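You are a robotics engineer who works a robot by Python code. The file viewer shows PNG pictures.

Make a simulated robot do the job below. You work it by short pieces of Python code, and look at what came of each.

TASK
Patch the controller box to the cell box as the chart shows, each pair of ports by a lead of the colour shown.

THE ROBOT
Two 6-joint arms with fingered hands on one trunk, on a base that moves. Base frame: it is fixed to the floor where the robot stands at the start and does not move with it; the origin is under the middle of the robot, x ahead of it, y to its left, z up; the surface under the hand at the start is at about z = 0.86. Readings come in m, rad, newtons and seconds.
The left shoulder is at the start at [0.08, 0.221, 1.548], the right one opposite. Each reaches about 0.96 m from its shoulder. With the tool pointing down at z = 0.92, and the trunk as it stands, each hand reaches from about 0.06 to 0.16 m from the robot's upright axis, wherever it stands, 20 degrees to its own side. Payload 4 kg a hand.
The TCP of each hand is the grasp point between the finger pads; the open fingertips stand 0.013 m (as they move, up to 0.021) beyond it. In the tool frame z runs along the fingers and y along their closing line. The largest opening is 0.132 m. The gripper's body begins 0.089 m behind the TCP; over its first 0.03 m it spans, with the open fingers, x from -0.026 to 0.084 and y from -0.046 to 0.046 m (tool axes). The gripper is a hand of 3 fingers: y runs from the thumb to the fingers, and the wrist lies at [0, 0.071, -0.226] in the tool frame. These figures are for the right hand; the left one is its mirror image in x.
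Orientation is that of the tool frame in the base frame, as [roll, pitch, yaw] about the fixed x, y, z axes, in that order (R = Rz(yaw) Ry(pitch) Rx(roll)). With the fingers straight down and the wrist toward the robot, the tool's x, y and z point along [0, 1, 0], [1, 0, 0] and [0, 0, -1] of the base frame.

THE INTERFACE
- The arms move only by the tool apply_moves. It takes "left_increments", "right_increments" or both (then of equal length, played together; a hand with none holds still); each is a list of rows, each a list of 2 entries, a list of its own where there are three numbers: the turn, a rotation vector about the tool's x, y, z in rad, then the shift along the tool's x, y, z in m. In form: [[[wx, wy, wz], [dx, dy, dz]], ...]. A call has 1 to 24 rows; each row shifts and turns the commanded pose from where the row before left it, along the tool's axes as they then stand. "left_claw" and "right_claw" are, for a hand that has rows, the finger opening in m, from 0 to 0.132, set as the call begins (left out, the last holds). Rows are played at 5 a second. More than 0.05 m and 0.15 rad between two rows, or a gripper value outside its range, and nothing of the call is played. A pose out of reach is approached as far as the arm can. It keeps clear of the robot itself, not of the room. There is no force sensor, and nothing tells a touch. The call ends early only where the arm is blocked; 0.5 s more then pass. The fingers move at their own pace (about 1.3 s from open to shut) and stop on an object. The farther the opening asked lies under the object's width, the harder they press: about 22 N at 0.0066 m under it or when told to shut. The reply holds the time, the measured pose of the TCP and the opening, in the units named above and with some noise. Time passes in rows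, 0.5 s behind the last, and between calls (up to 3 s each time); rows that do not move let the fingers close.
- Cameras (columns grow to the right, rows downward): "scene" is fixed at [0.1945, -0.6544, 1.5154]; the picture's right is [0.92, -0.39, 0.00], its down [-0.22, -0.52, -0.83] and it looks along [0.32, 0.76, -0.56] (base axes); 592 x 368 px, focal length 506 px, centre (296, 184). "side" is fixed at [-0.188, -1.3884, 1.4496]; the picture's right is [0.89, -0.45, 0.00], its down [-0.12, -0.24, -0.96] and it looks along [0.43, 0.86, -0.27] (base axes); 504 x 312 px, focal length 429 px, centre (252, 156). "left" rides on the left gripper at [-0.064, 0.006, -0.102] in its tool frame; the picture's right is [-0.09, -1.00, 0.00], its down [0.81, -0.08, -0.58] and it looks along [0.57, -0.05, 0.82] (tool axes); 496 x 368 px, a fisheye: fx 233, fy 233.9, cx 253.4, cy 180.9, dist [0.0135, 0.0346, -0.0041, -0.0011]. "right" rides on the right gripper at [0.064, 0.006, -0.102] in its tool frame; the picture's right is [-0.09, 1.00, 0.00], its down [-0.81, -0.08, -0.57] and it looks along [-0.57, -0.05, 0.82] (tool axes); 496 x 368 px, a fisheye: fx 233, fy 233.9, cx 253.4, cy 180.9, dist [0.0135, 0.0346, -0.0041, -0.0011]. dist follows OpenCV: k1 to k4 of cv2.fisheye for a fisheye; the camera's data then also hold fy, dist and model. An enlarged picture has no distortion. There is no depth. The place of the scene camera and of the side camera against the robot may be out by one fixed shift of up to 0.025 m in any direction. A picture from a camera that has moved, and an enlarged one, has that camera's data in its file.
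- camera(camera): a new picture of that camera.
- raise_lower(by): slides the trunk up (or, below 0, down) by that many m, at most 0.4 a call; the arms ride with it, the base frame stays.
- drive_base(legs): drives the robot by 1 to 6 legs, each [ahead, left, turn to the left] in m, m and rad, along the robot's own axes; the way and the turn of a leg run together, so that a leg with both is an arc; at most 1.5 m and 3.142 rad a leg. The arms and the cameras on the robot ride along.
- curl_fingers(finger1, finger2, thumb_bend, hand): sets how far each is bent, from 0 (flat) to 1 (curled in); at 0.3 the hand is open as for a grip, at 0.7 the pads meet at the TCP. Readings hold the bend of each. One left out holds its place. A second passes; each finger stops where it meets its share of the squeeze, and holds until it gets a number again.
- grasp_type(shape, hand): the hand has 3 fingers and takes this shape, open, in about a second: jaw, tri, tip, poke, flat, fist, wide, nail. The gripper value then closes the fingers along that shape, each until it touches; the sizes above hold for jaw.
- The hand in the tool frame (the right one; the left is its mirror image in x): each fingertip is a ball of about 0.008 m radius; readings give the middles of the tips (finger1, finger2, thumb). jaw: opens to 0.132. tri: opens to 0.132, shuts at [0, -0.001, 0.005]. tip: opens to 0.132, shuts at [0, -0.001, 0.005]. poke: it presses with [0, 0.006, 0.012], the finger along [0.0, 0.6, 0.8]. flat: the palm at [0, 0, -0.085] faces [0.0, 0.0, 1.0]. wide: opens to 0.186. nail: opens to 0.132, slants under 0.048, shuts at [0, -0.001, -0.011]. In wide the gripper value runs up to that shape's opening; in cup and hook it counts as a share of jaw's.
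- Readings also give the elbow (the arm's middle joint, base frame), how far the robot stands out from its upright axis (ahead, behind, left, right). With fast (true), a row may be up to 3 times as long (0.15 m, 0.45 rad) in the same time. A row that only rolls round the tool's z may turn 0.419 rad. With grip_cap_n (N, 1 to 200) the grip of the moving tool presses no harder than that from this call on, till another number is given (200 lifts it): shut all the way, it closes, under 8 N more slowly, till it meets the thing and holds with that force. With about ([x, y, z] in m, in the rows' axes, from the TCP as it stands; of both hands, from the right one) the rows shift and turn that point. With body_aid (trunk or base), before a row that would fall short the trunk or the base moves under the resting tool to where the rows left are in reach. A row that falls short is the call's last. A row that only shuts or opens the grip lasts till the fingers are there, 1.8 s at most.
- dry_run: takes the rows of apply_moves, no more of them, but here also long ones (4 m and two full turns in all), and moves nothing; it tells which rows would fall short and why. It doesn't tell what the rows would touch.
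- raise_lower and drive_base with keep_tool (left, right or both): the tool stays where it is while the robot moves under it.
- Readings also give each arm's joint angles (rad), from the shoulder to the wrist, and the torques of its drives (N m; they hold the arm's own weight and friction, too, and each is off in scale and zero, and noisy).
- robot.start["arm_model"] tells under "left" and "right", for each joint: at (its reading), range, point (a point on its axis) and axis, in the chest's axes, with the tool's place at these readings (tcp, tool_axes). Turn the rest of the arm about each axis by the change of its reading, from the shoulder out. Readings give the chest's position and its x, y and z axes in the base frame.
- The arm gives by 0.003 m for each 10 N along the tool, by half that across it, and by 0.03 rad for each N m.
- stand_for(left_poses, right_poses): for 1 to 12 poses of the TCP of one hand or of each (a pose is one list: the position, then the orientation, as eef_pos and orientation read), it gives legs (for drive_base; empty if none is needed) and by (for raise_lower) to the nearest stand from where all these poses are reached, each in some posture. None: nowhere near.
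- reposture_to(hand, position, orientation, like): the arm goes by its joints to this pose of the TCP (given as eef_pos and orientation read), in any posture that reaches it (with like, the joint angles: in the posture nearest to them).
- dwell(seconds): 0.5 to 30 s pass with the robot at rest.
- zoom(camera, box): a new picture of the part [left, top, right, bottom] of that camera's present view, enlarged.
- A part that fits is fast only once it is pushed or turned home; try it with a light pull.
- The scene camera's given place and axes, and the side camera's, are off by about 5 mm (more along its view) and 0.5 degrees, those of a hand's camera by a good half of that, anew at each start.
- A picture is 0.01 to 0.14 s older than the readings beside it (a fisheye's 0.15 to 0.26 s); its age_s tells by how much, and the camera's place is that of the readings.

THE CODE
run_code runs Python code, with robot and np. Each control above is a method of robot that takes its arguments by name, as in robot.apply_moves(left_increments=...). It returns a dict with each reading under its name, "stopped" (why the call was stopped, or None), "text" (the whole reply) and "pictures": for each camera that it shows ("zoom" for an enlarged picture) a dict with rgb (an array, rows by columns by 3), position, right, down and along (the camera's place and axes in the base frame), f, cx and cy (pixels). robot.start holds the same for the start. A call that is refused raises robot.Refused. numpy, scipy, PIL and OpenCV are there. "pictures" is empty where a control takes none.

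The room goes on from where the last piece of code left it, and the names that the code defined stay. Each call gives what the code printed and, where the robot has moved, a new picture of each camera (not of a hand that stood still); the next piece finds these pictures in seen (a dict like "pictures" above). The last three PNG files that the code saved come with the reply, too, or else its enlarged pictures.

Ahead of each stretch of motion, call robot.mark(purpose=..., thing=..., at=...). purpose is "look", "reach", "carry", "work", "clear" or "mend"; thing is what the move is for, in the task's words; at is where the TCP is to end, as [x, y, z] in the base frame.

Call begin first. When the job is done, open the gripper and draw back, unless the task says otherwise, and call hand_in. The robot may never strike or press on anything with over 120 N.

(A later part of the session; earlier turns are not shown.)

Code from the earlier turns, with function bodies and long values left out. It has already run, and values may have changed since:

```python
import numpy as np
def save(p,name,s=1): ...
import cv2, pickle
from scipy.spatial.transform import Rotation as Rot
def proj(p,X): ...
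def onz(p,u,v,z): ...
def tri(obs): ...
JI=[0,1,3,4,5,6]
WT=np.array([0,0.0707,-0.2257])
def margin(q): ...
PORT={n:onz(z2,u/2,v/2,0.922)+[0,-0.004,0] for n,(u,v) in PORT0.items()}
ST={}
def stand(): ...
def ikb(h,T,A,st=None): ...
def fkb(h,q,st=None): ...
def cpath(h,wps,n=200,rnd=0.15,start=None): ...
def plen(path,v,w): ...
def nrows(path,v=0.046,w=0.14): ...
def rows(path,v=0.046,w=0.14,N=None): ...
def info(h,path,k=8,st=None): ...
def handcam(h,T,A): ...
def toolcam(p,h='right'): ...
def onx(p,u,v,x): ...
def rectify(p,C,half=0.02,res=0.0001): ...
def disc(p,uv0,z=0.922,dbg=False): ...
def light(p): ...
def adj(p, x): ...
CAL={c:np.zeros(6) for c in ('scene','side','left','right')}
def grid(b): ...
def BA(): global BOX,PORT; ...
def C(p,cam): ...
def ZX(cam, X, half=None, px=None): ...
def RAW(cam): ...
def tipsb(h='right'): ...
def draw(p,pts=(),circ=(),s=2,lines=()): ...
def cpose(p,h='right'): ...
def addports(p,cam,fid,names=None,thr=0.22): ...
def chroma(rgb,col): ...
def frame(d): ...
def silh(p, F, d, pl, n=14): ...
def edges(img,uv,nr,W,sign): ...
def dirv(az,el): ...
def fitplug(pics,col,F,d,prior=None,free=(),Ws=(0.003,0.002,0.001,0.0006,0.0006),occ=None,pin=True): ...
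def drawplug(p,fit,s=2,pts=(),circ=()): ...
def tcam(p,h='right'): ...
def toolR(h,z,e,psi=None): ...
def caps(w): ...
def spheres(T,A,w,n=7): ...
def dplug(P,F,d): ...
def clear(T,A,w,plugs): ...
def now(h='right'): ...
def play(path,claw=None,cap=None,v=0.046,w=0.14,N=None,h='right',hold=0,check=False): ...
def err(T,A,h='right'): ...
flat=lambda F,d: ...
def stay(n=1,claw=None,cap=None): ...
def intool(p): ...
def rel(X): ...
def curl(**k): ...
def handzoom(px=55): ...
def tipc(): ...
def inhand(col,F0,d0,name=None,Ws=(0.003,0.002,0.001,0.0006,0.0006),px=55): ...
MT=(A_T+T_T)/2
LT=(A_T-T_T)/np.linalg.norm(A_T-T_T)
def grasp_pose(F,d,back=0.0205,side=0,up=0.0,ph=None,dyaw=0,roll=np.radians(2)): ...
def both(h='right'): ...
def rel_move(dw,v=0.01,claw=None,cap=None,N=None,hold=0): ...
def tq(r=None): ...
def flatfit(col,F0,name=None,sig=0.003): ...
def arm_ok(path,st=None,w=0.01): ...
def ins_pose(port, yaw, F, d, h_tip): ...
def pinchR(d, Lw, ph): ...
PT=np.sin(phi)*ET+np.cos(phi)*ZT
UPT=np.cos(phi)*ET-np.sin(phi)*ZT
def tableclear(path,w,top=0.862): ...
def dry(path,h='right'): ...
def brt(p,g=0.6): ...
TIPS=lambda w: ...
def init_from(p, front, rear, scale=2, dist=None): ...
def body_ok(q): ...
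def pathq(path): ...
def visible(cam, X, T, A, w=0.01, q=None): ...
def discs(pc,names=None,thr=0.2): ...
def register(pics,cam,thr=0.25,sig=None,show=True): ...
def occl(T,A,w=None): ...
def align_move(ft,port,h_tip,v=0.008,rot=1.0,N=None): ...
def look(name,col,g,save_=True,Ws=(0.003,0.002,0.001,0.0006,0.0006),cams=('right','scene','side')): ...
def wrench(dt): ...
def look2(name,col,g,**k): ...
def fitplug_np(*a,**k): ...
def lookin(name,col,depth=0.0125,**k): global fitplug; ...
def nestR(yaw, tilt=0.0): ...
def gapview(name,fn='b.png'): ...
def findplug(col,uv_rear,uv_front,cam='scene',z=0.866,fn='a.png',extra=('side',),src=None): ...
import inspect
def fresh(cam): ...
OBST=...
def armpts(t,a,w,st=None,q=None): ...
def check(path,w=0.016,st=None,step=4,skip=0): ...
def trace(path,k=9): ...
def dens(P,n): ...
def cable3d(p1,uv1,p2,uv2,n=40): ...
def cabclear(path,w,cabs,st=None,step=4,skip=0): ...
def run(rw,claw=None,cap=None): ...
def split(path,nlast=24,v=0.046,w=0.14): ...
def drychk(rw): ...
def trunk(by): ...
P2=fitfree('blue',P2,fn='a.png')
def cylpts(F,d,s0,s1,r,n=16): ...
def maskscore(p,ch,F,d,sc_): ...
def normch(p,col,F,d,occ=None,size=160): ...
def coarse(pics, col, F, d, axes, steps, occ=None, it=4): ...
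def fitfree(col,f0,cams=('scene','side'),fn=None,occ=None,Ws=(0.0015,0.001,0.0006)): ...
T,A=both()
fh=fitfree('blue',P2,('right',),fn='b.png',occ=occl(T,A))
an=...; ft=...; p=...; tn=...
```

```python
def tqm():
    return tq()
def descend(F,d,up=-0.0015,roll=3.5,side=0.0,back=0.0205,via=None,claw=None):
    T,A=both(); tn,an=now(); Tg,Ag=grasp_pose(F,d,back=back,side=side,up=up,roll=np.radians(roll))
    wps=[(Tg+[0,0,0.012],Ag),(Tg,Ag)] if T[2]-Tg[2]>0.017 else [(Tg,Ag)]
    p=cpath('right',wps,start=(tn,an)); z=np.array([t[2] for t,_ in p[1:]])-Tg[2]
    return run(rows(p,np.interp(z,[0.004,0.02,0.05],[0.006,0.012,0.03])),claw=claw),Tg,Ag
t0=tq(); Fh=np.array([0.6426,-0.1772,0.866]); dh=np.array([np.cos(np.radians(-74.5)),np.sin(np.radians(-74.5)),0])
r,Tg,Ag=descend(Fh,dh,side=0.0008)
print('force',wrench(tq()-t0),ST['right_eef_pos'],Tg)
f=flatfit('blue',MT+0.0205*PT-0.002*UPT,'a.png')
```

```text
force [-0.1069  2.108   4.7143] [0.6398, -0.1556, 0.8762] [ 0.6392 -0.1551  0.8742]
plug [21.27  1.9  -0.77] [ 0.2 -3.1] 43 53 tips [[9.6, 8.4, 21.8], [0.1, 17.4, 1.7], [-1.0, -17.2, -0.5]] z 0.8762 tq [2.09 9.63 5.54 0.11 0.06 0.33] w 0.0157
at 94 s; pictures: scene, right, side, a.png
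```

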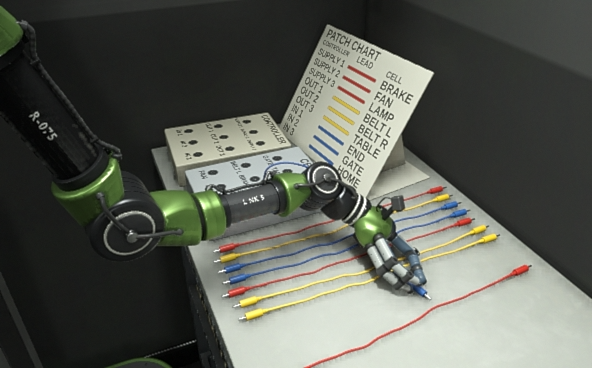

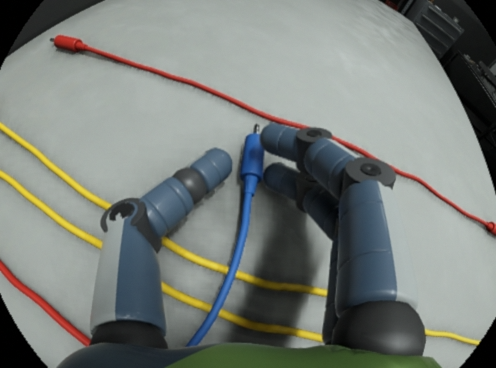

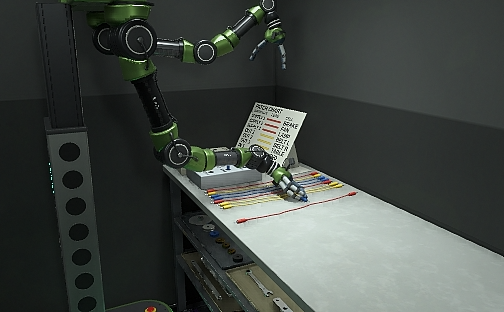

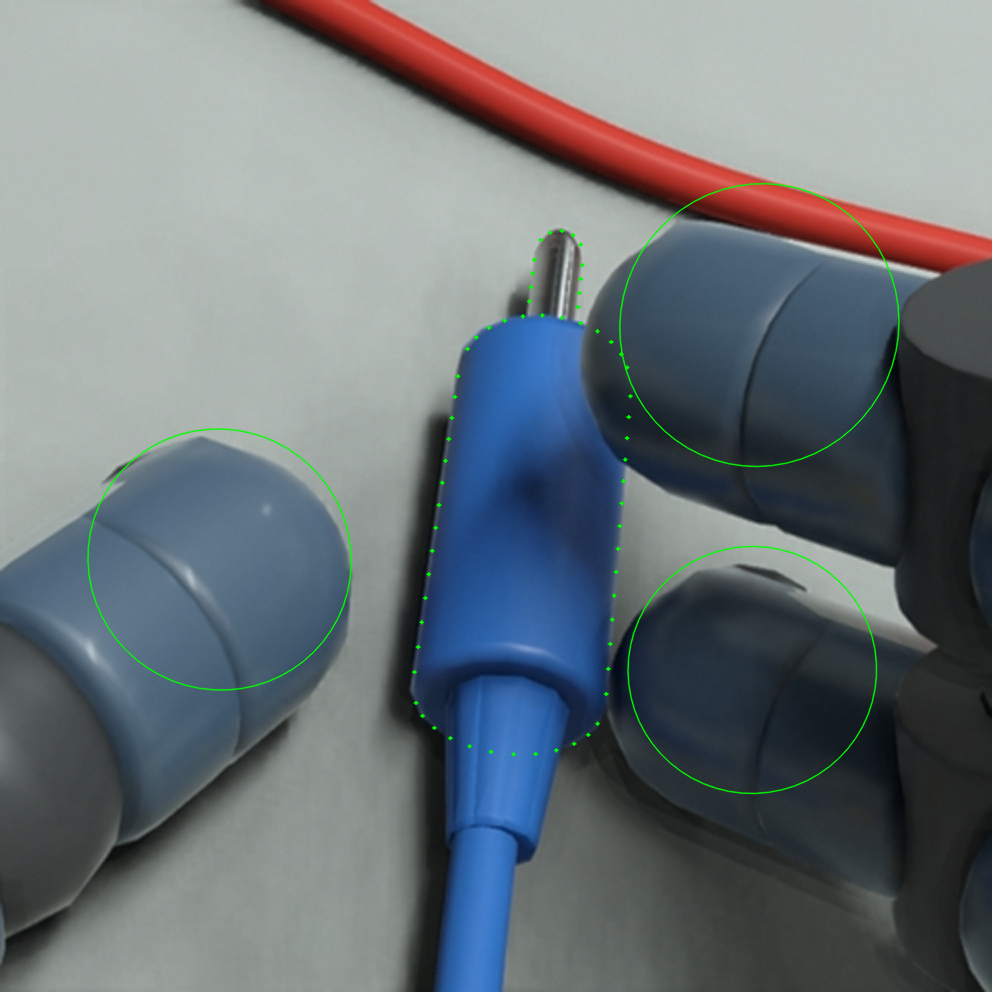

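```python
r=curl(finger2=0.69,thumb_bend=0.72)
print('force',wrench(tq()-t0))
robot.camera(camera='right')
f=flatfit('blue',f['F'],'a.png')
```

```text
bend [0.65, 0.66, 0.7] tips rel [[9.56, 8.38, 21.81], [0.01, 14.42, 0.04], [2.45, -11.33, 0.58]] w 0.0137
force [-1.0511  1.798   5.3487]
plug [24.1   2.71 -1.16] [ 3.8 -0.1] 24 33 tips [[9.6, 8.4, 21.8], [0.0, 14.4, 0.0], [2.4, -11.3, 0.6]] z 0.876 tq [1.88 9.82 5.68 0.23 0.3  0.39] w 0.0137
at 95 s; pictures: scene, side, a.png
```

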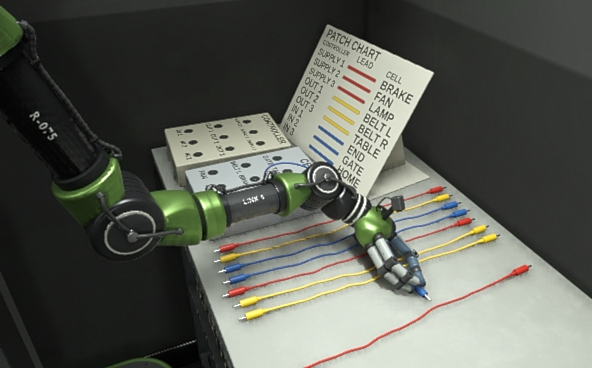

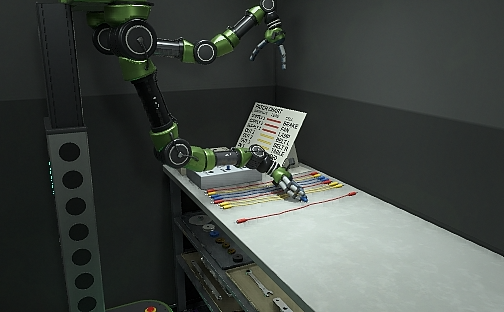

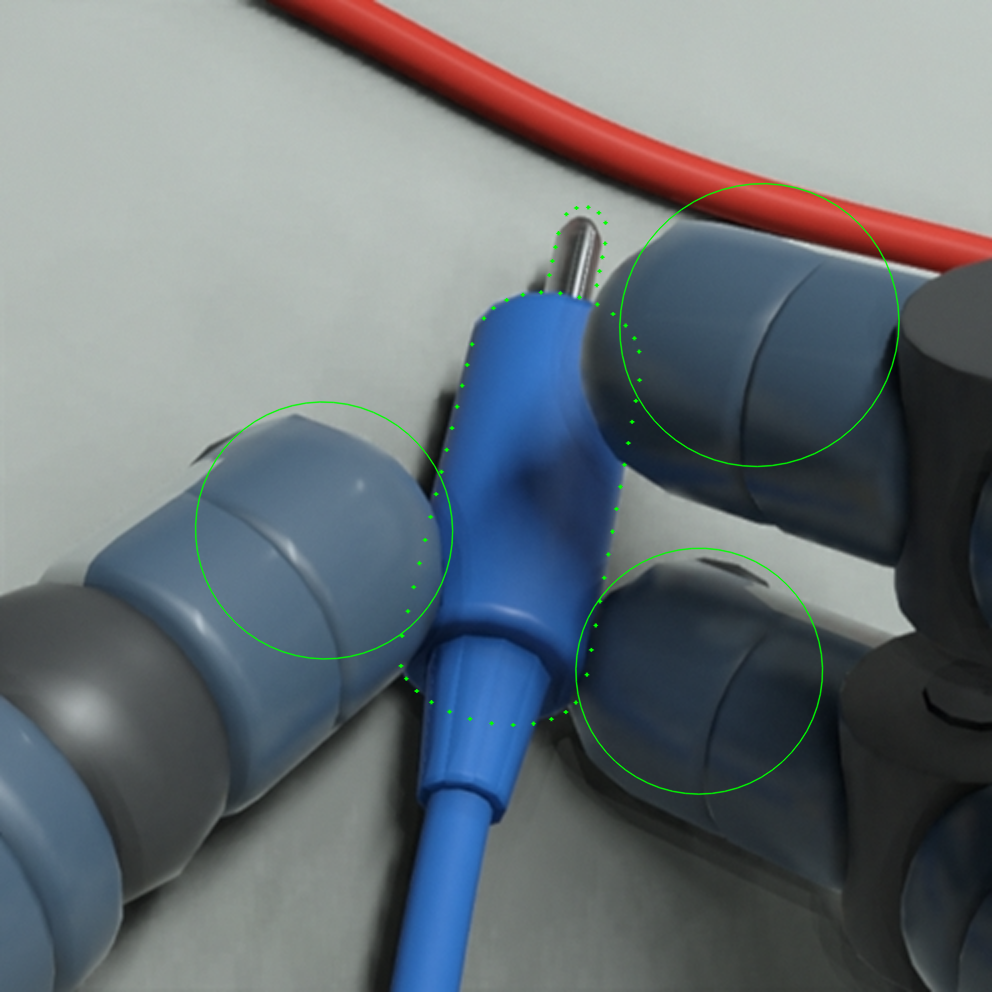

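```python
robot.mark(purpose='carry',thing='blue lead plug to IN 3',at=(PORT['IN 3']+[0,0,0.03]).tolist())
r=rel_move([0,0,0.018],v=0.008)
print('bend',r['right_bend'],'force',wrench(tq()-t0))
robot.camera(camera='right')
f=flatfit('blue',f['F'],'a.png')
fi=inhand('blue',f['F'],f['d'])
```

```text
bend [0.65, 0.65, 0.7] force [-0.3567  0.559  -0.1973]
plug [14.84  2.93 10.29] [3. 0.] 14 21 tips [[9.6, 8.4, 21.8], [3.1, 15.8, -0.5], [4.9, -10.6, -0.6]] z 0.8912 tq [ 1.4  12.55  8.23 -0.59  0.43 -0.11] w 0.0125
in hand [14.63  2.87 12.02] dir deg (lat,up) [ 0.9 14.5] tip [27.69  3.08 15.44] 14 25
at 96 s; pictures: scene, right, side, a.png
```

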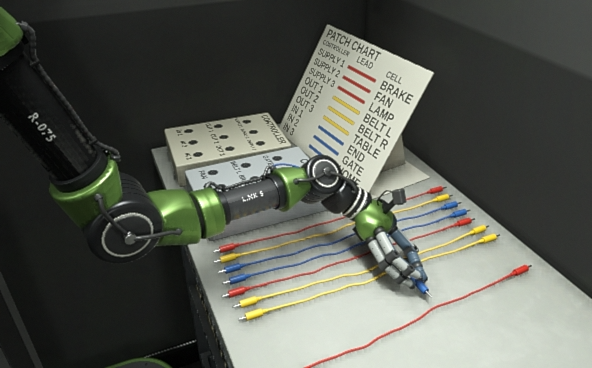

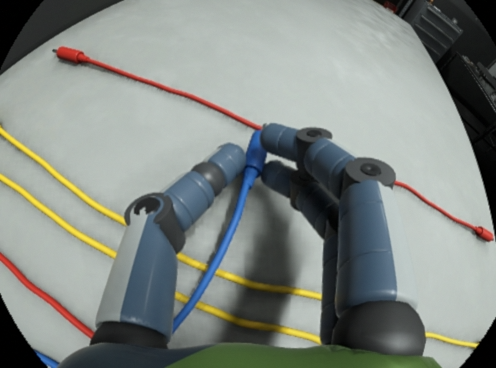

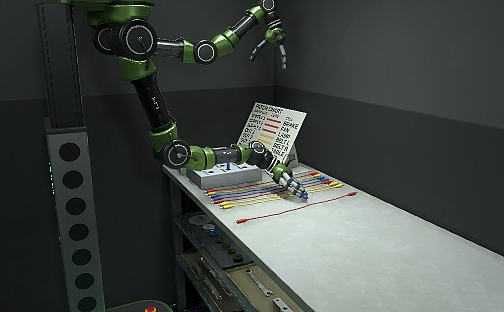

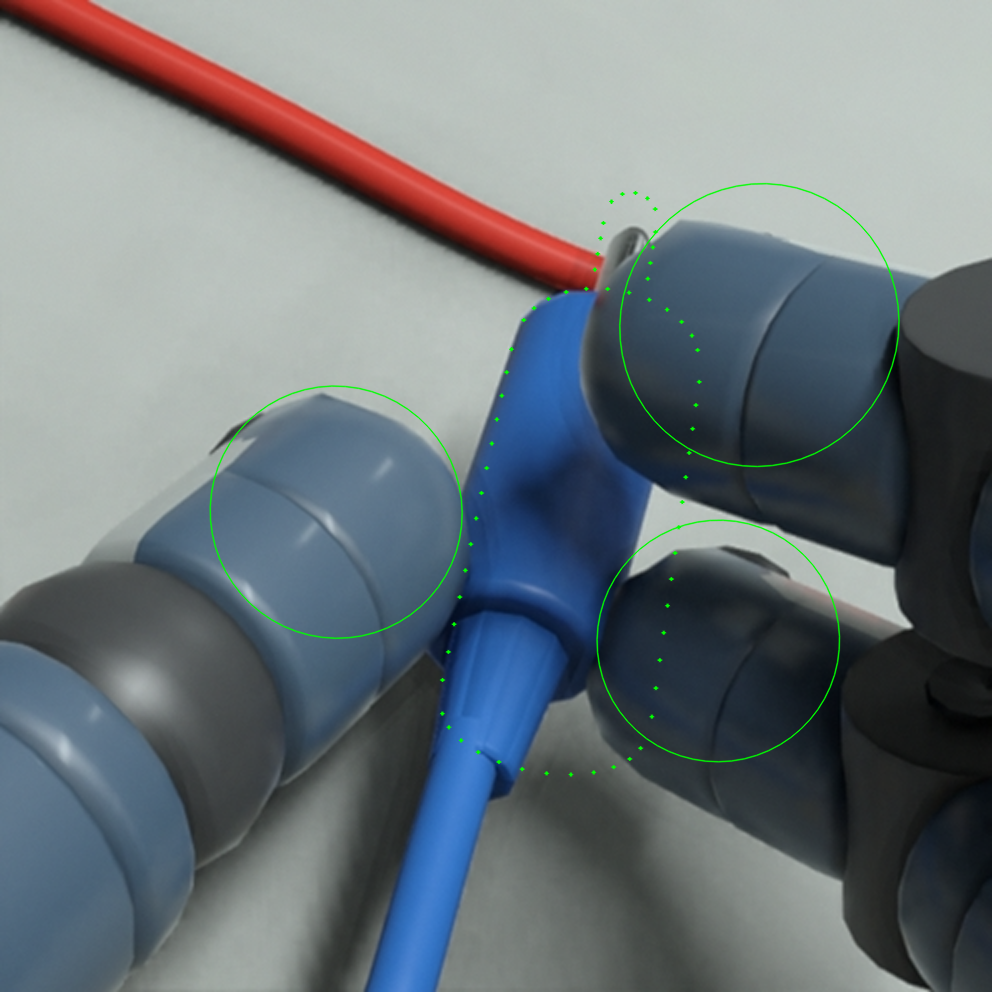

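```python
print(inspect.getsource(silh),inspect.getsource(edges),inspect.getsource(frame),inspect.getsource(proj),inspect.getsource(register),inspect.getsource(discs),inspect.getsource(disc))
T,A=both(); c=T+A@(MT+0.015*PT)
save(np.hstack([cv2.resize(brt(C(ZX('scene',c),'scene'),0.8)['rgb'],None,fx=1,fy=1)]),'a.png',2)
save(brt(C(ZX('side',c),'side'),0.8),'b.png',2)
```

```text
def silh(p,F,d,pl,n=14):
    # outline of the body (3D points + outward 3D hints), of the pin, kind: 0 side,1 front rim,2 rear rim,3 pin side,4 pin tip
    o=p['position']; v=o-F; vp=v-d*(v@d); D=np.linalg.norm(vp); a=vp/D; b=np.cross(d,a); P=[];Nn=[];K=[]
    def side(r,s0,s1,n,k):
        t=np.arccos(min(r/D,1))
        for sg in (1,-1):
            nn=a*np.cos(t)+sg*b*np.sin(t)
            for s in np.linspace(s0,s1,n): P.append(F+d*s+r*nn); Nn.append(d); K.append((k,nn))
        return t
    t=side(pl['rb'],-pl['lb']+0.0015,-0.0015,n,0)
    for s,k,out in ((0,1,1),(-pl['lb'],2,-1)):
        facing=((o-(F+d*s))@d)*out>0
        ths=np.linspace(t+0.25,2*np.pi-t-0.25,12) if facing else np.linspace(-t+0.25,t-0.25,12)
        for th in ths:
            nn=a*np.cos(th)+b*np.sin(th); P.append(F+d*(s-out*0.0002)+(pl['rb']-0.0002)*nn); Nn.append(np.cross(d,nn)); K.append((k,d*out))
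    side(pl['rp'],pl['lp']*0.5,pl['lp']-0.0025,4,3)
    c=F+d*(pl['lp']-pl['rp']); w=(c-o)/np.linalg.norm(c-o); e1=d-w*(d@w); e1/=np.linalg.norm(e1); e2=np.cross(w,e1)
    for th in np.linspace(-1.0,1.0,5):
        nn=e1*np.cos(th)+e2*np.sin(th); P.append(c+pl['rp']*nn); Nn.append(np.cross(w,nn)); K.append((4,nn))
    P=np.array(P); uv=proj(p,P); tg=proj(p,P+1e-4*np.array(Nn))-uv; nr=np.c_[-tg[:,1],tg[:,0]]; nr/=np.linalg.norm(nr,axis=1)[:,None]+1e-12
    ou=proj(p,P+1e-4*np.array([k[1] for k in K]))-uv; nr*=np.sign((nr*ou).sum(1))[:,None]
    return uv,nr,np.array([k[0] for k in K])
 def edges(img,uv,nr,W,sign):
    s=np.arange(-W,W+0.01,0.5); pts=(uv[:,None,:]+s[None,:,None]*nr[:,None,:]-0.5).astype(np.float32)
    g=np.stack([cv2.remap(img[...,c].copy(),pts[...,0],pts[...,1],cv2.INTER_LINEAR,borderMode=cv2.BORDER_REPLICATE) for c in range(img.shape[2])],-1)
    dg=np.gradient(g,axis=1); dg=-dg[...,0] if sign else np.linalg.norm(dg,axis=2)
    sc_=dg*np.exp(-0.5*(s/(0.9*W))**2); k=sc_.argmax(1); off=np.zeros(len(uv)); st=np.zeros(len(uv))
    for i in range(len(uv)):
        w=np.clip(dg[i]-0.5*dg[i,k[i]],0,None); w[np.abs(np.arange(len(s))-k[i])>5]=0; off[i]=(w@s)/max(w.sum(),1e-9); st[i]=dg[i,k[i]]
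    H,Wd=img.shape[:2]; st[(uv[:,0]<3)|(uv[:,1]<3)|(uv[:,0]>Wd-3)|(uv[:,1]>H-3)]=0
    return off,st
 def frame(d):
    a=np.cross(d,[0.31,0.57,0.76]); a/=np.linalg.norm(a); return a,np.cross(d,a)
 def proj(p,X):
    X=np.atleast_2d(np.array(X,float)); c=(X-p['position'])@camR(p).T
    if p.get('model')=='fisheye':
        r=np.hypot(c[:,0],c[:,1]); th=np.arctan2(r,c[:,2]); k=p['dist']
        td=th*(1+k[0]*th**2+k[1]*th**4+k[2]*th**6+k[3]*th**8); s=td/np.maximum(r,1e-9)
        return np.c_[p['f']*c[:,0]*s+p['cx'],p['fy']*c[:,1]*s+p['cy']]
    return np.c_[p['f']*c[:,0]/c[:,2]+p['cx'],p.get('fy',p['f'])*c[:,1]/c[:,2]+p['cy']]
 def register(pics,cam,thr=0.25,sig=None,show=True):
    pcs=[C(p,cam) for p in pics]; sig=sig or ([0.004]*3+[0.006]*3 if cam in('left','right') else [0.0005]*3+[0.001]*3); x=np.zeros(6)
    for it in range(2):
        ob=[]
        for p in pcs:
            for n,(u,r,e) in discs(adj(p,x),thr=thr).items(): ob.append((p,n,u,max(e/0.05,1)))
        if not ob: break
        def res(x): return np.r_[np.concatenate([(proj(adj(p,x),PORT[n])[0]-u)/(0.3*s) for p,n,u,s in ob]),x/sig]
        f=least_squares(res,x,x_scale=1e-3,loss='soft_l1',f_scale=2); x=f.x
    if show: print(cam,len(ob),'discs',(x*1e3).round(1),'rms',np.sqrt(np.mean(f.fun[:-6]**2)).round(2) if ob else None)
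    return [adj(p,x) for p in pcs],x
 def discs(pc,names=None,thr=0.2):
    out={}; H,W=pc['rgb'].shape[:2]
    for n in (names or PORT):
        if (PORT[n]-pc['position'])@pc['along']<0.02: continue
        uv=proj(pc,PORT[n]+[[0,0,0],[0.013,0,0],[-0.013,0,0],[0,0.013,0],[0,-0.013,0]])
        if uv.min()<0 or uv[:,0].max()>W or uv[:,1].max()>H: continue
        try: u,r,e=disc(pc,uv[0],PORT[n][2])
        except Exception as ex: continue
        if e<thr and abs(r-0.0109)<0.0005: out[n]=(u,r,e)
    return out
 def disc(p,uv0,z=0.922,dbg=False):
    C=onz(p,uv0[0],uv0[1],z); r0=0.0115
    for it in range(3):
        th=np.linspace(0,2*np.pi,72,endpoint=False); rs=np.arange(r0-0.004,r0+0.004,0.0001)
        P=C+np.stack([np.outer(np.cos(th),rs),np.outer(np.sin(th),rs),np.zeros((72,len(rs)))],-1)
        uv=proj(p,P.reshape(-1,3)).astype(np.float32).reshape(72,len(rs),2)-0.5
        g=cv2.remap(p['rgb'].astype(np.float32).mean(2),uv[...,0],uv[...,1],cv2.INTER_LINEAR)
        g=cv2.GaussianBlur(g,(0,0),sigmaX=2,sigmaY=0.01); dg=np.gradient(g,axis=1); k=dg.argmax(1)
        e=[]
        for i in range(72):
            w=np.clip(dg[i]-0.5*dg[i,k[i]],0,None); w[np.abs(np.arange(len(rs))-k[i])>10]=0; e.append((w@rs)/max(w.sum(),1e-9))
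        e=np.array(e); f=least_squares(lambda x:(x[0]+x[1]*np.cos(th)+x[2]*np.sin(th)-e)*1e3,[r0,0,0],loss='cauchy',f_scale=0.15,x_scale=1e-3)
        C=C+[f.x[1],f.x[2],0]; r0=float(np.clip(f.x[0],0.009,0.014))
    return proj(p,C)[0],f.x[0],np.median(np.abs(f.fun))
at 96 s; pictures: a.png, b.png
```

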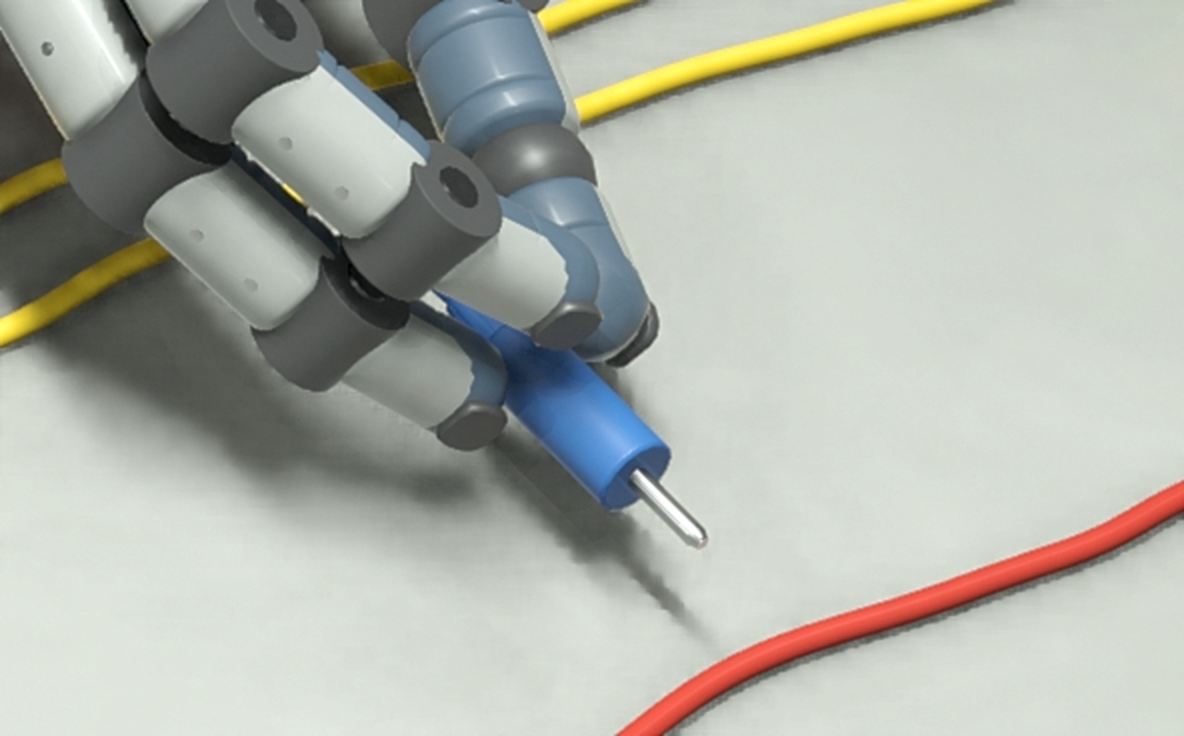

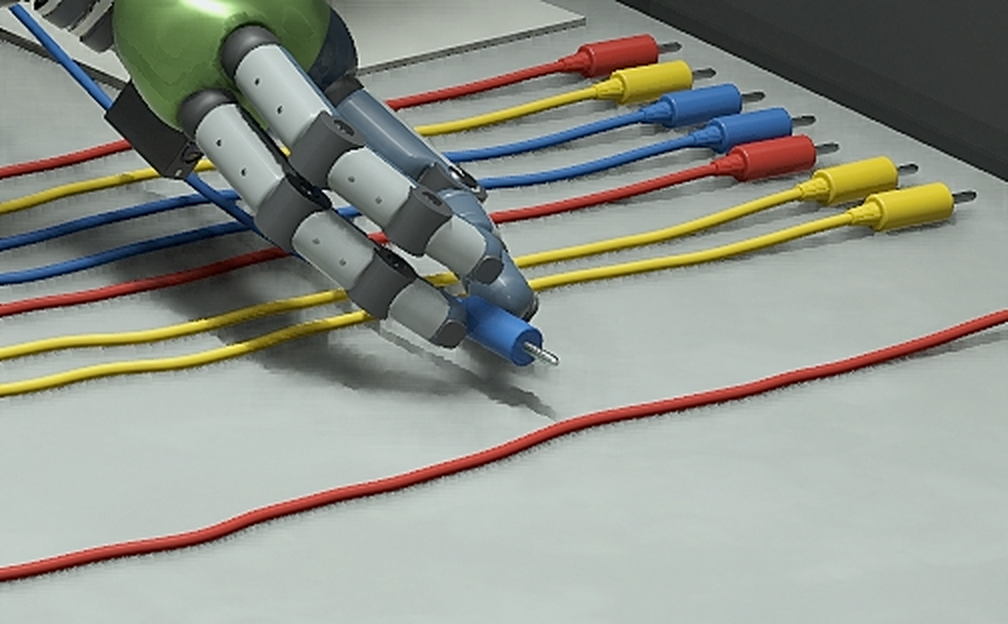

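```python
def silh2(p,F,d,n=12):
    o=np.array(p['position']); v=o-F; vp=v-d*(v@d); D=np.linalg.norm(vp); a=vp/D; b=np.cross(d,a); P=[];Tn=[];Ou=[];K=[]
    def side(r0,r1,s0,s1,n,k):
        for sg in(1,-1):
            for s,r in zip(np.linspace(s0,s1,n),np.linspace(r0,r1,n)):
                t=np.arccos(min(r/D,1)); nn=a*np.cos(t)+sg*b*np.sin(t); P.append(F+d*s+r*nn); Tn.append(d+nn*(r1-r0)/(s1-s0)); Ou.append(nn); K.append(k)
    side(0.006,0.006,-0.0265,-0.0015,n,0); t=np.arccos(min(0.006/D,1))
    for s,k,out in((0,1,1),(-0.028,2,-1)):
        facing=((o-(F+d*s))@d)*out>0
        for th in(np.linspace(t+0.2,2*np.pi-t-0.2,12) if facing else np.linspace(-t+0.2,t-0.2,12)):
            nn=a*np.cos(th)+b*np.sin(th)
            if k==2 and abs(np.sin(th))<0.72: continue
            P.append(F+d*(s-out*0.0002)+0.0058*nn); Tn.append(np.cross(d,nn)); Ou.append(d*out); K.append(k)
    side(0.00265,0.0031,-0.0375,-0.0335,3,5)
    side(0.00175,0.00175,0.006,0.011,4,3)
    c=F+d*(0.0135-0.00175); w=(c-o)/np.linalg.norm(c-o); e1=d-w*(d@w); e1/=np.linalg.norm(e1); e2=np.cross(w,e1)
    for th in np.linspace(-0.9,0.9,4):
        nn=e1*np.cos(th)+e2*np.sin(th); P.append(c+0.00175*nn); Tn.append(np.cross(w,nn)); Ou.append(nn); K.append(4)
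    P=np.array(P); uv=proj(p,P); tg=proj(p,P+1e-4*np.array(Tn))-uv; nr=np.c_[-tg[:,1],tg[:,0]]; nr/=np.linalg.norm(nr,axis=1)[:,None]+1e-12
    nr*=np.sign((nr*(proj(p,P+1e-4*np.array(Ou))-uv)).sum(1))[:,None]
    return P,uv,nr,np.array(K)
def fingers(T=None,A=None):
    P=[];R=[]
    for t,sg in zip(ST['right_fingertips'],(1,1,-1)):
        t=np.array(t); pts=[t,t+[0,sg*0.015,-0.016],np.array([t[0],sg*0.044,-0.046]),np.array([t[0],sg*0.031,-0.09])]
        for a,b,r in zip(pts[:-1],pts[1:],(0.0086,0.0098,0.011)):
            for s in np.linspace(0,1,8): P.append(a+s*(b-a)); R.append(r)
    P=np.array(P); return (P if T is None else T+P@A.T),np.array(R)
def hidden(p,X,fg,mg=0.0008):
    if fg is None: return np.zeros(len(X),bool)
    P,R=fg; o=np.array(p['position']); L=np.linalg.norm(X-o,axis=1); u=(X-o)/L[:,None]; s=u@(P-o).T
    lat=np.sqrt(np.maximum(((P-o)**2).sum(1)[None]-s*s,0)); return ((lat<R+mg)&(s<L[:,None]+0.003)).any(1)
def nchroma(p,col): 
    return chroma(p['rgb'],col)/(p['rgb'].astype(np.float32).max(2)*0.6+60)*150
def fit2(pics,col,F,d,prior=None,fg=None,Ws=(0.003,0.002,0.001,0.0006,0.0006),zmin=None,wts=None):
    F=np.array(F,float); d=np.array(d,float); d/=np.linalg.norm(d); wts=wts or [1]*len(pics)
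    ch=[cv2.GaussianBlur(nchroma(p,col),(0,0),0.9)[...,None] for p in pics]; rg=[cv2.GaussianBlur(p['rgb'].astype(np.float32),(0,0),0.8) for p in pics]
    for W in Ws:
        tg=[]
        for p,c,g in zip(pics,ch,rg):
            X,uv,nr,K=silh2(p,F,d); mm=np.linalg.norm(proj(p,F+p['right']*0.001)-proj(p,F)); Wp=max(2.5,W*1e3*mm); pin=(K==3)|(K==4)
            o1,s1=edges(c,uv,nr,Wp,True); o2,s2=edges(g,uv,nr,min(Wp,max(2.5,1.0*mm)),False); ok=~hidden(p,X,fg)
            if zmin is not None: ok&=X[:,2]>zmin
            if (ok&~pin).sum(): ok&=np.where(pin,(s2>3)&(W<0.0015),s1>max(0.8,0.3*np.percentile(s1[ok&~pin],75)))
            else: ok&=False
            tg.append((uv+np.where(pin,o2,o1)[:,None]*nr,nr,ok,np.where(pin,1.8,1.0)*np.hypot(max(0.35,0.1*mm),0.2*(W*1e3-0.6)*mm)))
        a,b=frame(d); c0=F-0.012*d
        def un(x):
            dd=d+x[3]*a/0.02+x[4]*b/0.02; dd/=np.linalg.norm(dd); return c0+x[:3]+0.012*dd,dd
        def res(x):
            f_,d_=un(x); return np.concatenate([(((silh2(p,f_,d_)[1]-t)*nr).sum(1)/sg)[ok]*w for p,(t,nr,ok,sg),w in zip(pics,tg,wts)]),np.r_[prior(f_,d_) if prior else [],x/0.006]
        x=np.zeros(5); r0,p0=res(x); J=np.array([np.r_[res(x+1e-5*e)]-np.r_[r0,p0] for e in np.eye(5)]).T/1e-5; rr=np.r_[r0,p0]
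        for it in range(12):
            e=rr+J@x; w=np.r_[1/(1+(e[:len(r0)]/1.5)**2),np.ones(len(p0))]; H=J.T@(J*w[:,None]); x=-np.linalg.solve(H,J.T@(w*rr))
        F,d=un(x)
    e=(rr+J@x)[:len(r0)]; ns=np.cumsum([0]+[t[2].sum() for t in tg])
    return dict(F=F,d=d,tip=F+0.0135*d,inl=[(int((np.abs(e[i:j])<1.5).sum()),int(j-i)) for i,j in zip(ns[:-1],ns[1:])],oks=[t[2] for t in tg],sd=np.sqrt(np.diag(np.linalg.inv(H)))*1e3)
def sheet(pics,ft,fn='a.png',hw=0.03,extra=(),size=520,g=0.8):
    ims=[]
    for p,ok in zip(pics,ft['oks']):
        c=ft['F']-0.008*ft['d']; u,v=proj(p,c)[0]; s=np.linalg.norm(proj(p,c+p['right']*hw)-proj(p,c)); k=size/(2*s)
        M=np.array([[k,0,size/2-k*(u-0.5)-0.5],[0,k,size/2-k*(v-0.5)-0.5]]); im=cv2.warpAffine(brt(p,g)['rgb'],M,(size,size),flags=cv2.INTER_CUBIC)
        for (a,b),o in zip((silh2(p,ft['F'],ft['d'])[1]-[u,v])*k+size/2,ok): cv2.circle(im,(int(a*16-8),int(b*16-8)),24 if o else 14,(0,255,0) if o else(255,0,255),-1,cv2.LINE_AA,4)
        for X in extra:
            a,b=(proj(p,X)[0]-[u,v])*k+size/2; cv2.drawMarker(im,(int(a),int(b)),(255,128,0),cv2.MARKER_CROSS,10,1)
        ims.append(im)
    save(np.hstack(ims),fn)
def pinchpt():
    t=np.array(ST['right_fingertips']); L=t[1]-t[2]; return (t[1]+t[2])/2,L/np.linalg.norm(L)
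def held(col,F0,d0,fn='a.png',sig=0.0012,sigd=0.15,Ws=(0.004,0.003,0.002,0.001,0.0006,0.0006)):
    robot.camera(camera='right'); p=intool(handzoom(50)); m,L=pinchpt()
    def prior(F,d):
        e=m-F; e-=d*(e@d); return np.r_[e/sig,(d@UPT-np.array(d0)@UPT)/sigd]
    ft=fit2([p],col,F0,d0,prior,fingers(),Ws); e=m-ft['F']
    print('held F',rel(ft['F']),'lat/up deg',np.degrees([ft['d']@LT,ft['d']@UPT]).round(1),'pinch back %.1f'%(-(e@ft['d'])*1e3),'off',((e-ft['d']*(e@ft['d']))@np.c_[LT,UPT]*1e3).round(1),ft['inl'],ft['sd'].round(2),'bend',ST['right_bend'])
    if fn: sheet([p],ft,fn,size=700)
    return ft
d0=PT+0.15*LT; d0/=np.linalg.norm(d0)
fi=held('blue',MT+0.027*PT+0.006*LT-0.002*UPT,d0)
T,A=both(); pics=[C(ZX(k,T),k) for k in('scene','side')]
fw=fit2(pics,'blue',T+A@fi['F'],A@fi['d'],None,fingers(T,A),Ws=(0.006,0.004,0.003,0.002,0.001,0.0006)); sheet(pics,fw,'b.png')
print(rel(A.T@(fw['F']-T)),np.degrees([(A.T@fw['d'])@LT,(A.T@fw['d'])@UPT]),fw['inl'],fw['sd'],fw['F'])
```

```text
held F [25.5   5.93 -1.62] lat/up deg [ 9.  -3.6] pinch back 21.8 off [ 0.1 -0.3] [(26, 30)] [0.31 0.05 0.56 0.23 0.11] bend [0.65, 0.65, 0.7]
[31.1   8.36 -2.73] [ 8.967  -2.6946] [(24, 40), (29, 48)] [0.0933 0.1012 0.1021 0.1523 0.0711] [ 0.6371 -0.1891  0.88  ]
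at 96 s; pictures: a.png, b.png
```

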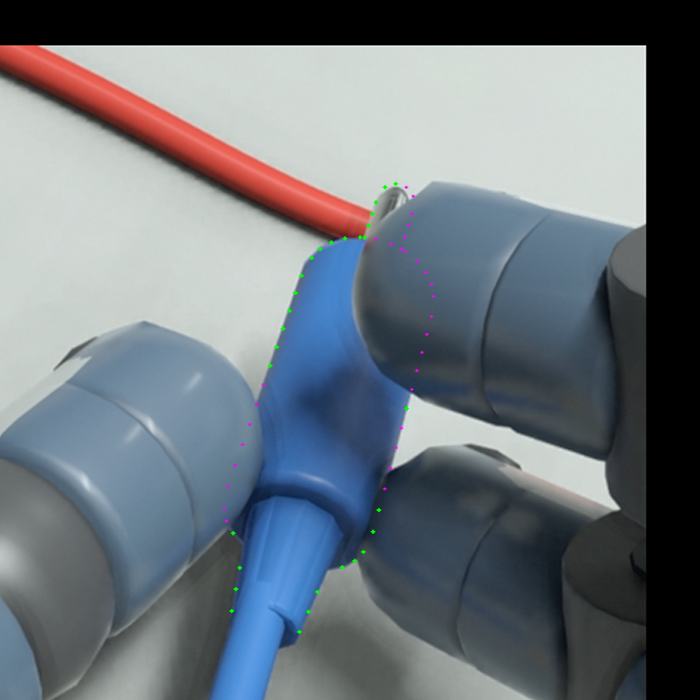

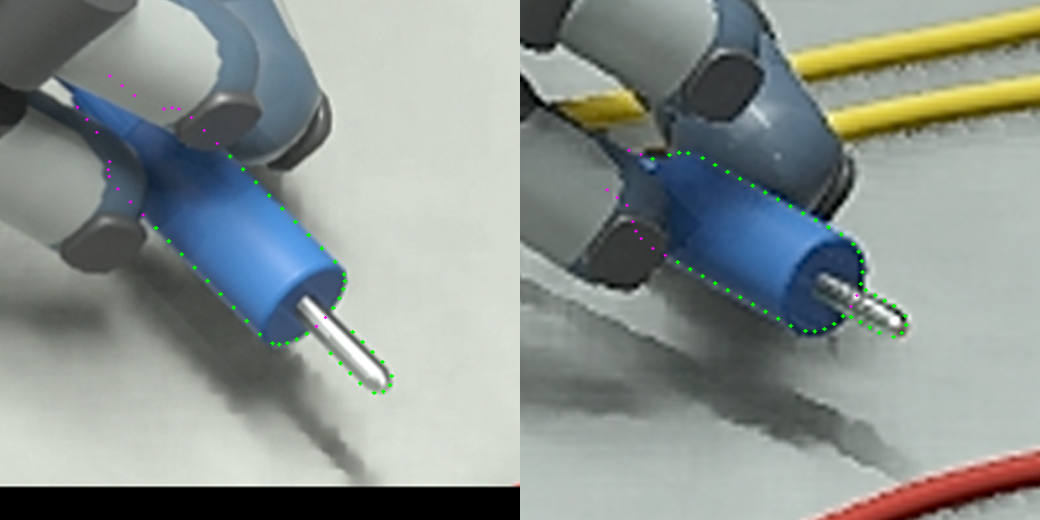

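```python
np.set_printoptions(precision=2,suppress=True,linewidth=220)
OBST['chart']=([0.62,0.10,0.86],[0.88,0.52,0.90])
s_=fresh('scene'); d_=fresh('side')
cor=[tri([(s_,327.5,25),(d_,256,103)]) if False else None]
st0=stand()
for nm in ('IN 3','IN 1','OUT 3','OUT 1','SUPPLY 3','SUPPLY 1'):
  for yw in (120,150,180,210):
    o=[]
    for tz in (1.43,1.506):
        T,A=ins_pose(PORT[nm],np.radians(yw),fi['F'],fi['d'],0.0); q=ikb('right',T,A,(st0[0],st0[1],st0[2],tz)); o.append(None if q is None else (q[JI],round(float(margin(q)),2)))
    print(nm,yw,o,'W',T+A@WT,'vis',[visible(c,PORT[nm]+[0,0,0.005],T,A) for c in('scene','side')] if o[0] else '')
np.set_printoptions(precision=4)
```

```text
IN 3 120 [(array([-0.71,  0.05,  1.91,  0.49, -1.08,  2.94]), 0.06), (array([-0.71,  0.01,  1.73,  0.56, -0.89,  2.81]), 0.2)] W [0.37 0.2  1.15] vis [8.0, 17.0]
IN 3 150 [(array([-0.63,  0.22,  1.7 ,  0.87, -1.41,  2.45]), 0.55), (array([-0.63,  0.19,  1.51,  0.91, -1.27,  2.28]), 0.73)] W [0.45 0.21 1.15] vis [-2.4, 19.6]
IN 3 180 [(array([-0.64,  0.42,  1.41,  1.03, -1.76,  2.09]), 0.25), (array([-0.64,  0.41,  1.2 ,  1.  , -1.64,  1.91]), 0.36)] W [0.5  0.26 1.15] vis [0.7, 19.9]
IN 3 210 [(array([-0.71,  0.61,  1.1 ,  0.99, -2.07,  1.73]), -0.07), (array([-0.71,  0.64,  0.82,  0.9 , -1.93,  1.52]), 0.08)] W [0.53 0.33 1.15] vis [16.6, 22.2]
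IN 1 120 [(array([-0.89,  0.28,  1.61,  0.34, -0.95,  3.09]), -0.09), (array([-0.89,  0.26,  1.42,  0.41, -0.75,  2.98]), 0.02)] W [0.38 0.32 1.15] vis [9.8, 17.1]
IN 1 150 [(array([-0.8 ,  0.44,  1.37,  0.82, -1.21,  2.48]), 0.52), (array([-0.8 ,  0.44,  1.16,  0.89, -1.07,  2.3 ]), 0.7)] W [0.45 0.33 1.15] vis [0.5, 20.0]
IN 1 180 [(array([-0.79,  0.68,  0.97,  1.  , -1.54,  2.02]), 0.47), (array([-0.79,  0.75,  0.63,  1.02, -1.39,  1.79]), 0.28)] W [0.51 0.38 1.15] vis [15.0, 20.2]
IN 1 210 [None, None] W [0.53 0.45 1.15] vis 
OUT 3 120 [(array([-0.59,  0.19,  1.73,  0.59, -1.1 ,  2.81]), 0.19), (array([-0.59,  0.17,  1.55,  0.67, -0.93,  2.66]), 0.34)] W [0.45 0.19 1.15] vis [9.9, 17.5]
OUT 3 150 [(array([-0.54,  0.38,  1.47,  0.92, -1.43,  2.34]), 0.57), (array([-0.54,  0.36,  1.27,  0.95, -1.31,  2.16]), 0.7)] W [0.52 0.21 1.15] vis [5.7, 19.6]
OUT 3 180 [(array([-0.56,  0.59,  1.12,  1.02, -1.77,  1.95]), 0.24), (array([-0.56,  0.62,  0.86,  0.99, -1.64,  1.75]), 0.37)] W [0.58 0.25 1.15] vis [14.2, 20.1]
OUT 3 210 [(array([-0.63,  0.85,  0.67,  0.89, -2.03,  1.51]), -0.02), None] W [0.6  0.32 1.15] vis [17.3, 22.5]
OUT 1 120 [(array([-0.78,  0.41,  1.42,  0.47, -0.93,  2.93]), 0.07), (array([-0.78,  0.4 ,  1.21,  0.56, -0.74,  2.79]), 0.21)] W [0.45 0.31 1.15] vis [11.3, 17.5]
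OUT 1 150 [(array([-0.71,  0.6 ,  1.11,  0.88, -1.22,  2.33]), 0.67), (array([-0.71,  0.63,  0.84,  0.97, -1.07,  2.12]), 0.49)] W [0.53 0.33 1.15] vis [15.4, 20.0]
OUT 1 180 [(array([-0.71,  0.98,  0.41,  1.01, -1.47,  1.76]), 0.06), None] W [0.58 0.37 1.15] vis [15.3, 20.4]
OUT 1 210 [None, None] W [0.61 0.44 1.15] vis 
SUPPLY 3 120 [(array([-0.5 ,  0.35,  1.51,  0.67, -1.1 ,  2.69]), 0.31), (array([-0.5 ,  0.34,  1.31,  0.76, -0.94,  2.53]), 0.47)] W [0.52 0.19 1.15] vis [12.0, 17.9]
SUPPLY 3 150 [(array([-0.46,  0.56,  1.18,  0.95, -1.42,  2.21]), 0.58), (array([-0.46,  0.58,  0.93,  1.  , -1.29,  2.01]), 0.58)] W [0.59 0.2  1.15] vis [14.1, 19.6]
SUPPLY 3 180 [(array([-0.49,  0.86,  0.65,  0.98, -1.71,  1.74]), 0.3), None] W [0.65 0.25 1.15] vis [14.6, 20.3]
SUPPLY 3 210 [None, None] W [0.67 0.32 1.15] vis 
SUPPLY 1 120 [(array([-0.68,  0.57,  1.17,  0.59, -0.9 ,  2.77]), 0.23), (array([-0.68,  0.58,  0.92,  0.72, -0.71,  2.57]), 0.43)] W [0.53 0.31 1.15] vis [13.0, 18.0]
SUPPLY 1 150 [(array([-0.63,  0.83,  0.69,  0.97, -1.17,  2.12]), 0.34), None] W [0.6  0.32 1.15] vis [15.3, 20.0]
SUPPLY 1 180 [None, None] W [0.66 0.37 1.15] vis 
SUPPLY 1 210 [None, None] W [0.68 0.44 1.15] vis
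at 96 s; pictures: none, as the robot has not moved
```

```python
l_=fresh('left'); save(brt(l_,0.8),'a.png',2)
print(tri([(s_,655/2,50/2),(d_,512/2,205/2)]),tri([(s_,868/2,144/2),(d_,613/2,224/2)]),tri([(s_,730/2,402/2),(d_,556/2,354/2)]),onz(s_,730/2,402/2,0.862),onz(s_,858/2,355/2,0.862))
def tiltR(yaw,tilt,d=None):
    # plug direction d (tool frame) leaning by tilt from straight down, its tail toward the heading yaw (degrees)
    y=np.radians(yaw); hh=np.array([np.cos(y),np.sin(y),0]); A=ins_pose([0,0,0],y,np.zeros(3),PT if d is None else d,0)[1]
    return Rot.from_rotvec(np.cross([0,0,1],hh)*np.radians(tilt)).as_matrix()@A
def plugpose(F,yaw,tilt,fi):
    A=tiltR(yaw,tilt,fi['d']); return np.array(F)-A@fi['F'],A
for F,yw,tl in [((0.63,-0.14,0.96),103,78),((0.59,0.0,1.07),120,50),((0.53,0.19,1.08),145,28),((0.42,0.31,1.02),156,10)]:
    t,a=plugpose(F,yw,tl,fi); q=ikb('right',t,a); print(t,q[JI],margin(q),t+a@WT)
```

```text
(array([0.7766, 0.4871, 1.1256]), [np.float64(0.0003283838019160484), np.float64(0.000328383801915859)]) (array([0.8178, 0.1011, 1.1337]), [np.float64(0.00014197938587821025), np.float64(0.00014197938587815967)]) (array([0.6794, 0.091 , 0.8697]), [np.float64(0.0005050781591127254), np.float64(0.0005050781591125819)]) [0.6857 0.1    0.862 ] [0.8678 0.1223 0.862 ]
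[ 0.6277 -0.1133  0.9727] [-0.1895  0.1588  1.6813 -0.4586 -1.0885  2.2795] 0.7224680206000706 [0.5079 0.0267 1.121 ]
[0.5845 0.017  1.0937] [-0.2355  0.2822  2.0928  0.1204 -1.6786  2.2154] 0.328515203073533 [0.4734 0.039  1.3013]
[0.5261 0.1973 1.1085] [-0.4141  0.4096  1.992   0.5737 -1.8201  2.3561] 0.18701369524201716 [0.4843 0.1225 1.329 ]
[0.4232 0.3127 1.0494] [-0.5999  0.3345  1.8544  0.7976 -1.6735  2.4609] 0.33363028694095376 [0.4583 0.2038 1.2564]
at 96 s; pictures: a.png
```

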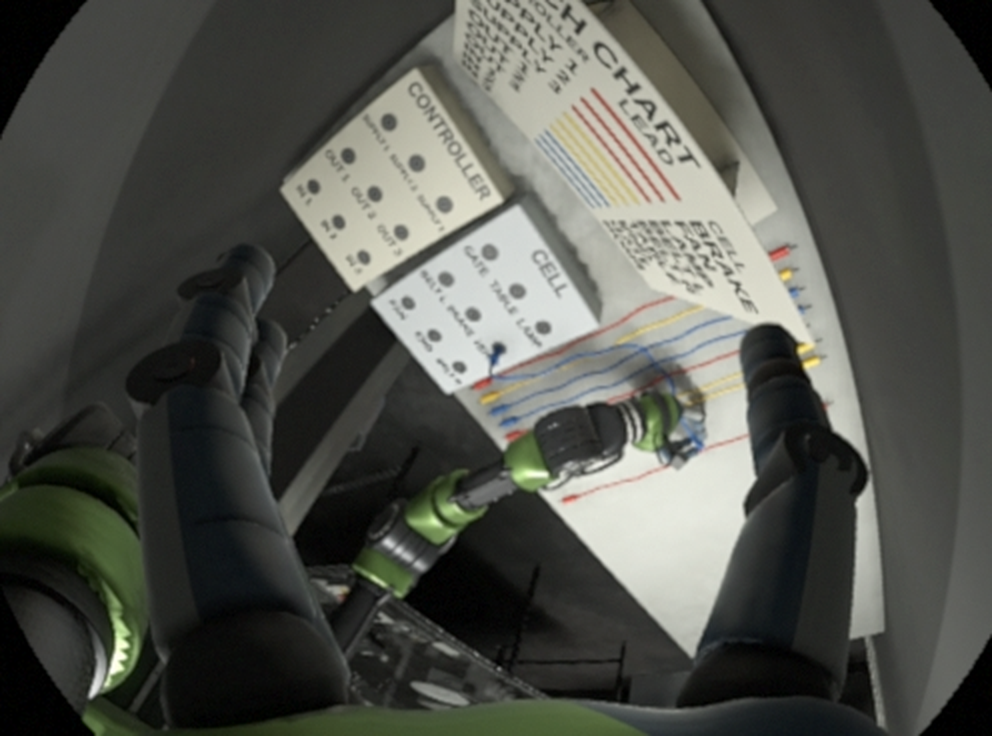

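```python
CH=np.array([(0.686,0.10,0.862),(0.818,0.10,1.134),(0.777,0.487,1.126),(0.645,0.487,0.862)])
CHP=np.array([(1-u)*((1-v)*CH[0]+v*CH[1])+u*((1-v)*CH[3]+v*CH[2]) for u in np.linspace(0,1,30) for v in np.linspace(0,1,24)])
OBST['chart']=([0.68,0.10,0.86],[0.88,0.50,0.87])
from scipy.spatial import cKDTree
CHT=cKDTree(CHP)
def leftpts(st=None):
    t,a,E,W=fkb('left',np.array(ST['left_joint angles']),st); return np.r_[np.linspace(E,W,8),np.linspace(W,t,6)]
def check(path,w=0.016,st=None,step=4,skip=0,lim=60):
    o={}; mm=9; bo=9; q5=-9; LP=leftpts(st); dq=0; ql=None
    for i,(t,a) in list(enumerate(path))[skip::step]+[(len(path)-1,path[-1])]:
        q=ikb('right',t,a,st)
        if q is None: return 'unreachable at %d'%i
        mm=min(mm,margin(q)); bo=min(bo,body_ok(q)); q5=max(q5,q[5]); P,R,N=armpts(t,a,w,st,q)
        if ql is not None: dq=max(dq,np.abs(q-ql).max())
        ql=q
        cs={k:np.linalg.norm(np.maximum(np.maximum(np.array(lo)-P,P-hi),0),axis=1)-R for k,(lo,hi) in OBST.items()}
        cs['face']=CHT.query(P)[0]-R; cs['leftarm']=np.linalg.norm(P[:,None]-LP[None],axis=2).min(1)-R-0.08
        for k,c in cs.items():
            j=c.argmin()
            if k not in o or c[j]*1e3<o[k][0]: o[k]=(round(float(c[j])*1e3),str(N[j]),i)
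    return 'margin %.2f body %.2f q5max %.2f dq %.2f rows %d '%(mm,bo,q5,dq,nrows(path))+str({k:v for k,v in o.items() if v[0]<lim})
wps=[plugpose(F,yw,tl,fi) for F,yw,tl in [((0.635,-0.16,0.94),99,82),((0.59,0.0,1.06),120,52),((0.53,0.19,1.075),145,28)]]
p1=cpath('right',wps,start=both()); print(check(p1))
rw=rows(p1,v=0.035,w=0.11); print(len(rw))
if drychk(rw):
    run(rw); fi=held('blue',fi['F'],fi['d'])
    save(brt(fresh('scene'),0.8),'b.png',2); save(brt(fresh('left'),0.8),'c.png',2)
```

```text
margin 0.20 body 0.20 q5max -0.82 dq 0.05 rows 12 {'table': (15, 'T0', 0)}
15
held F [26.77  7.05 -0.81] lat/up deg [10.9  0.5] pinch back 23.2 off [-0.1  0.4] [(18, 22)] [0.41 0.07 0.73 0.37 0.16] bend [0.65, 0.65, 0.7]
at 100 s; pictures: scene, right, side, a.png, b.png, c.png
```

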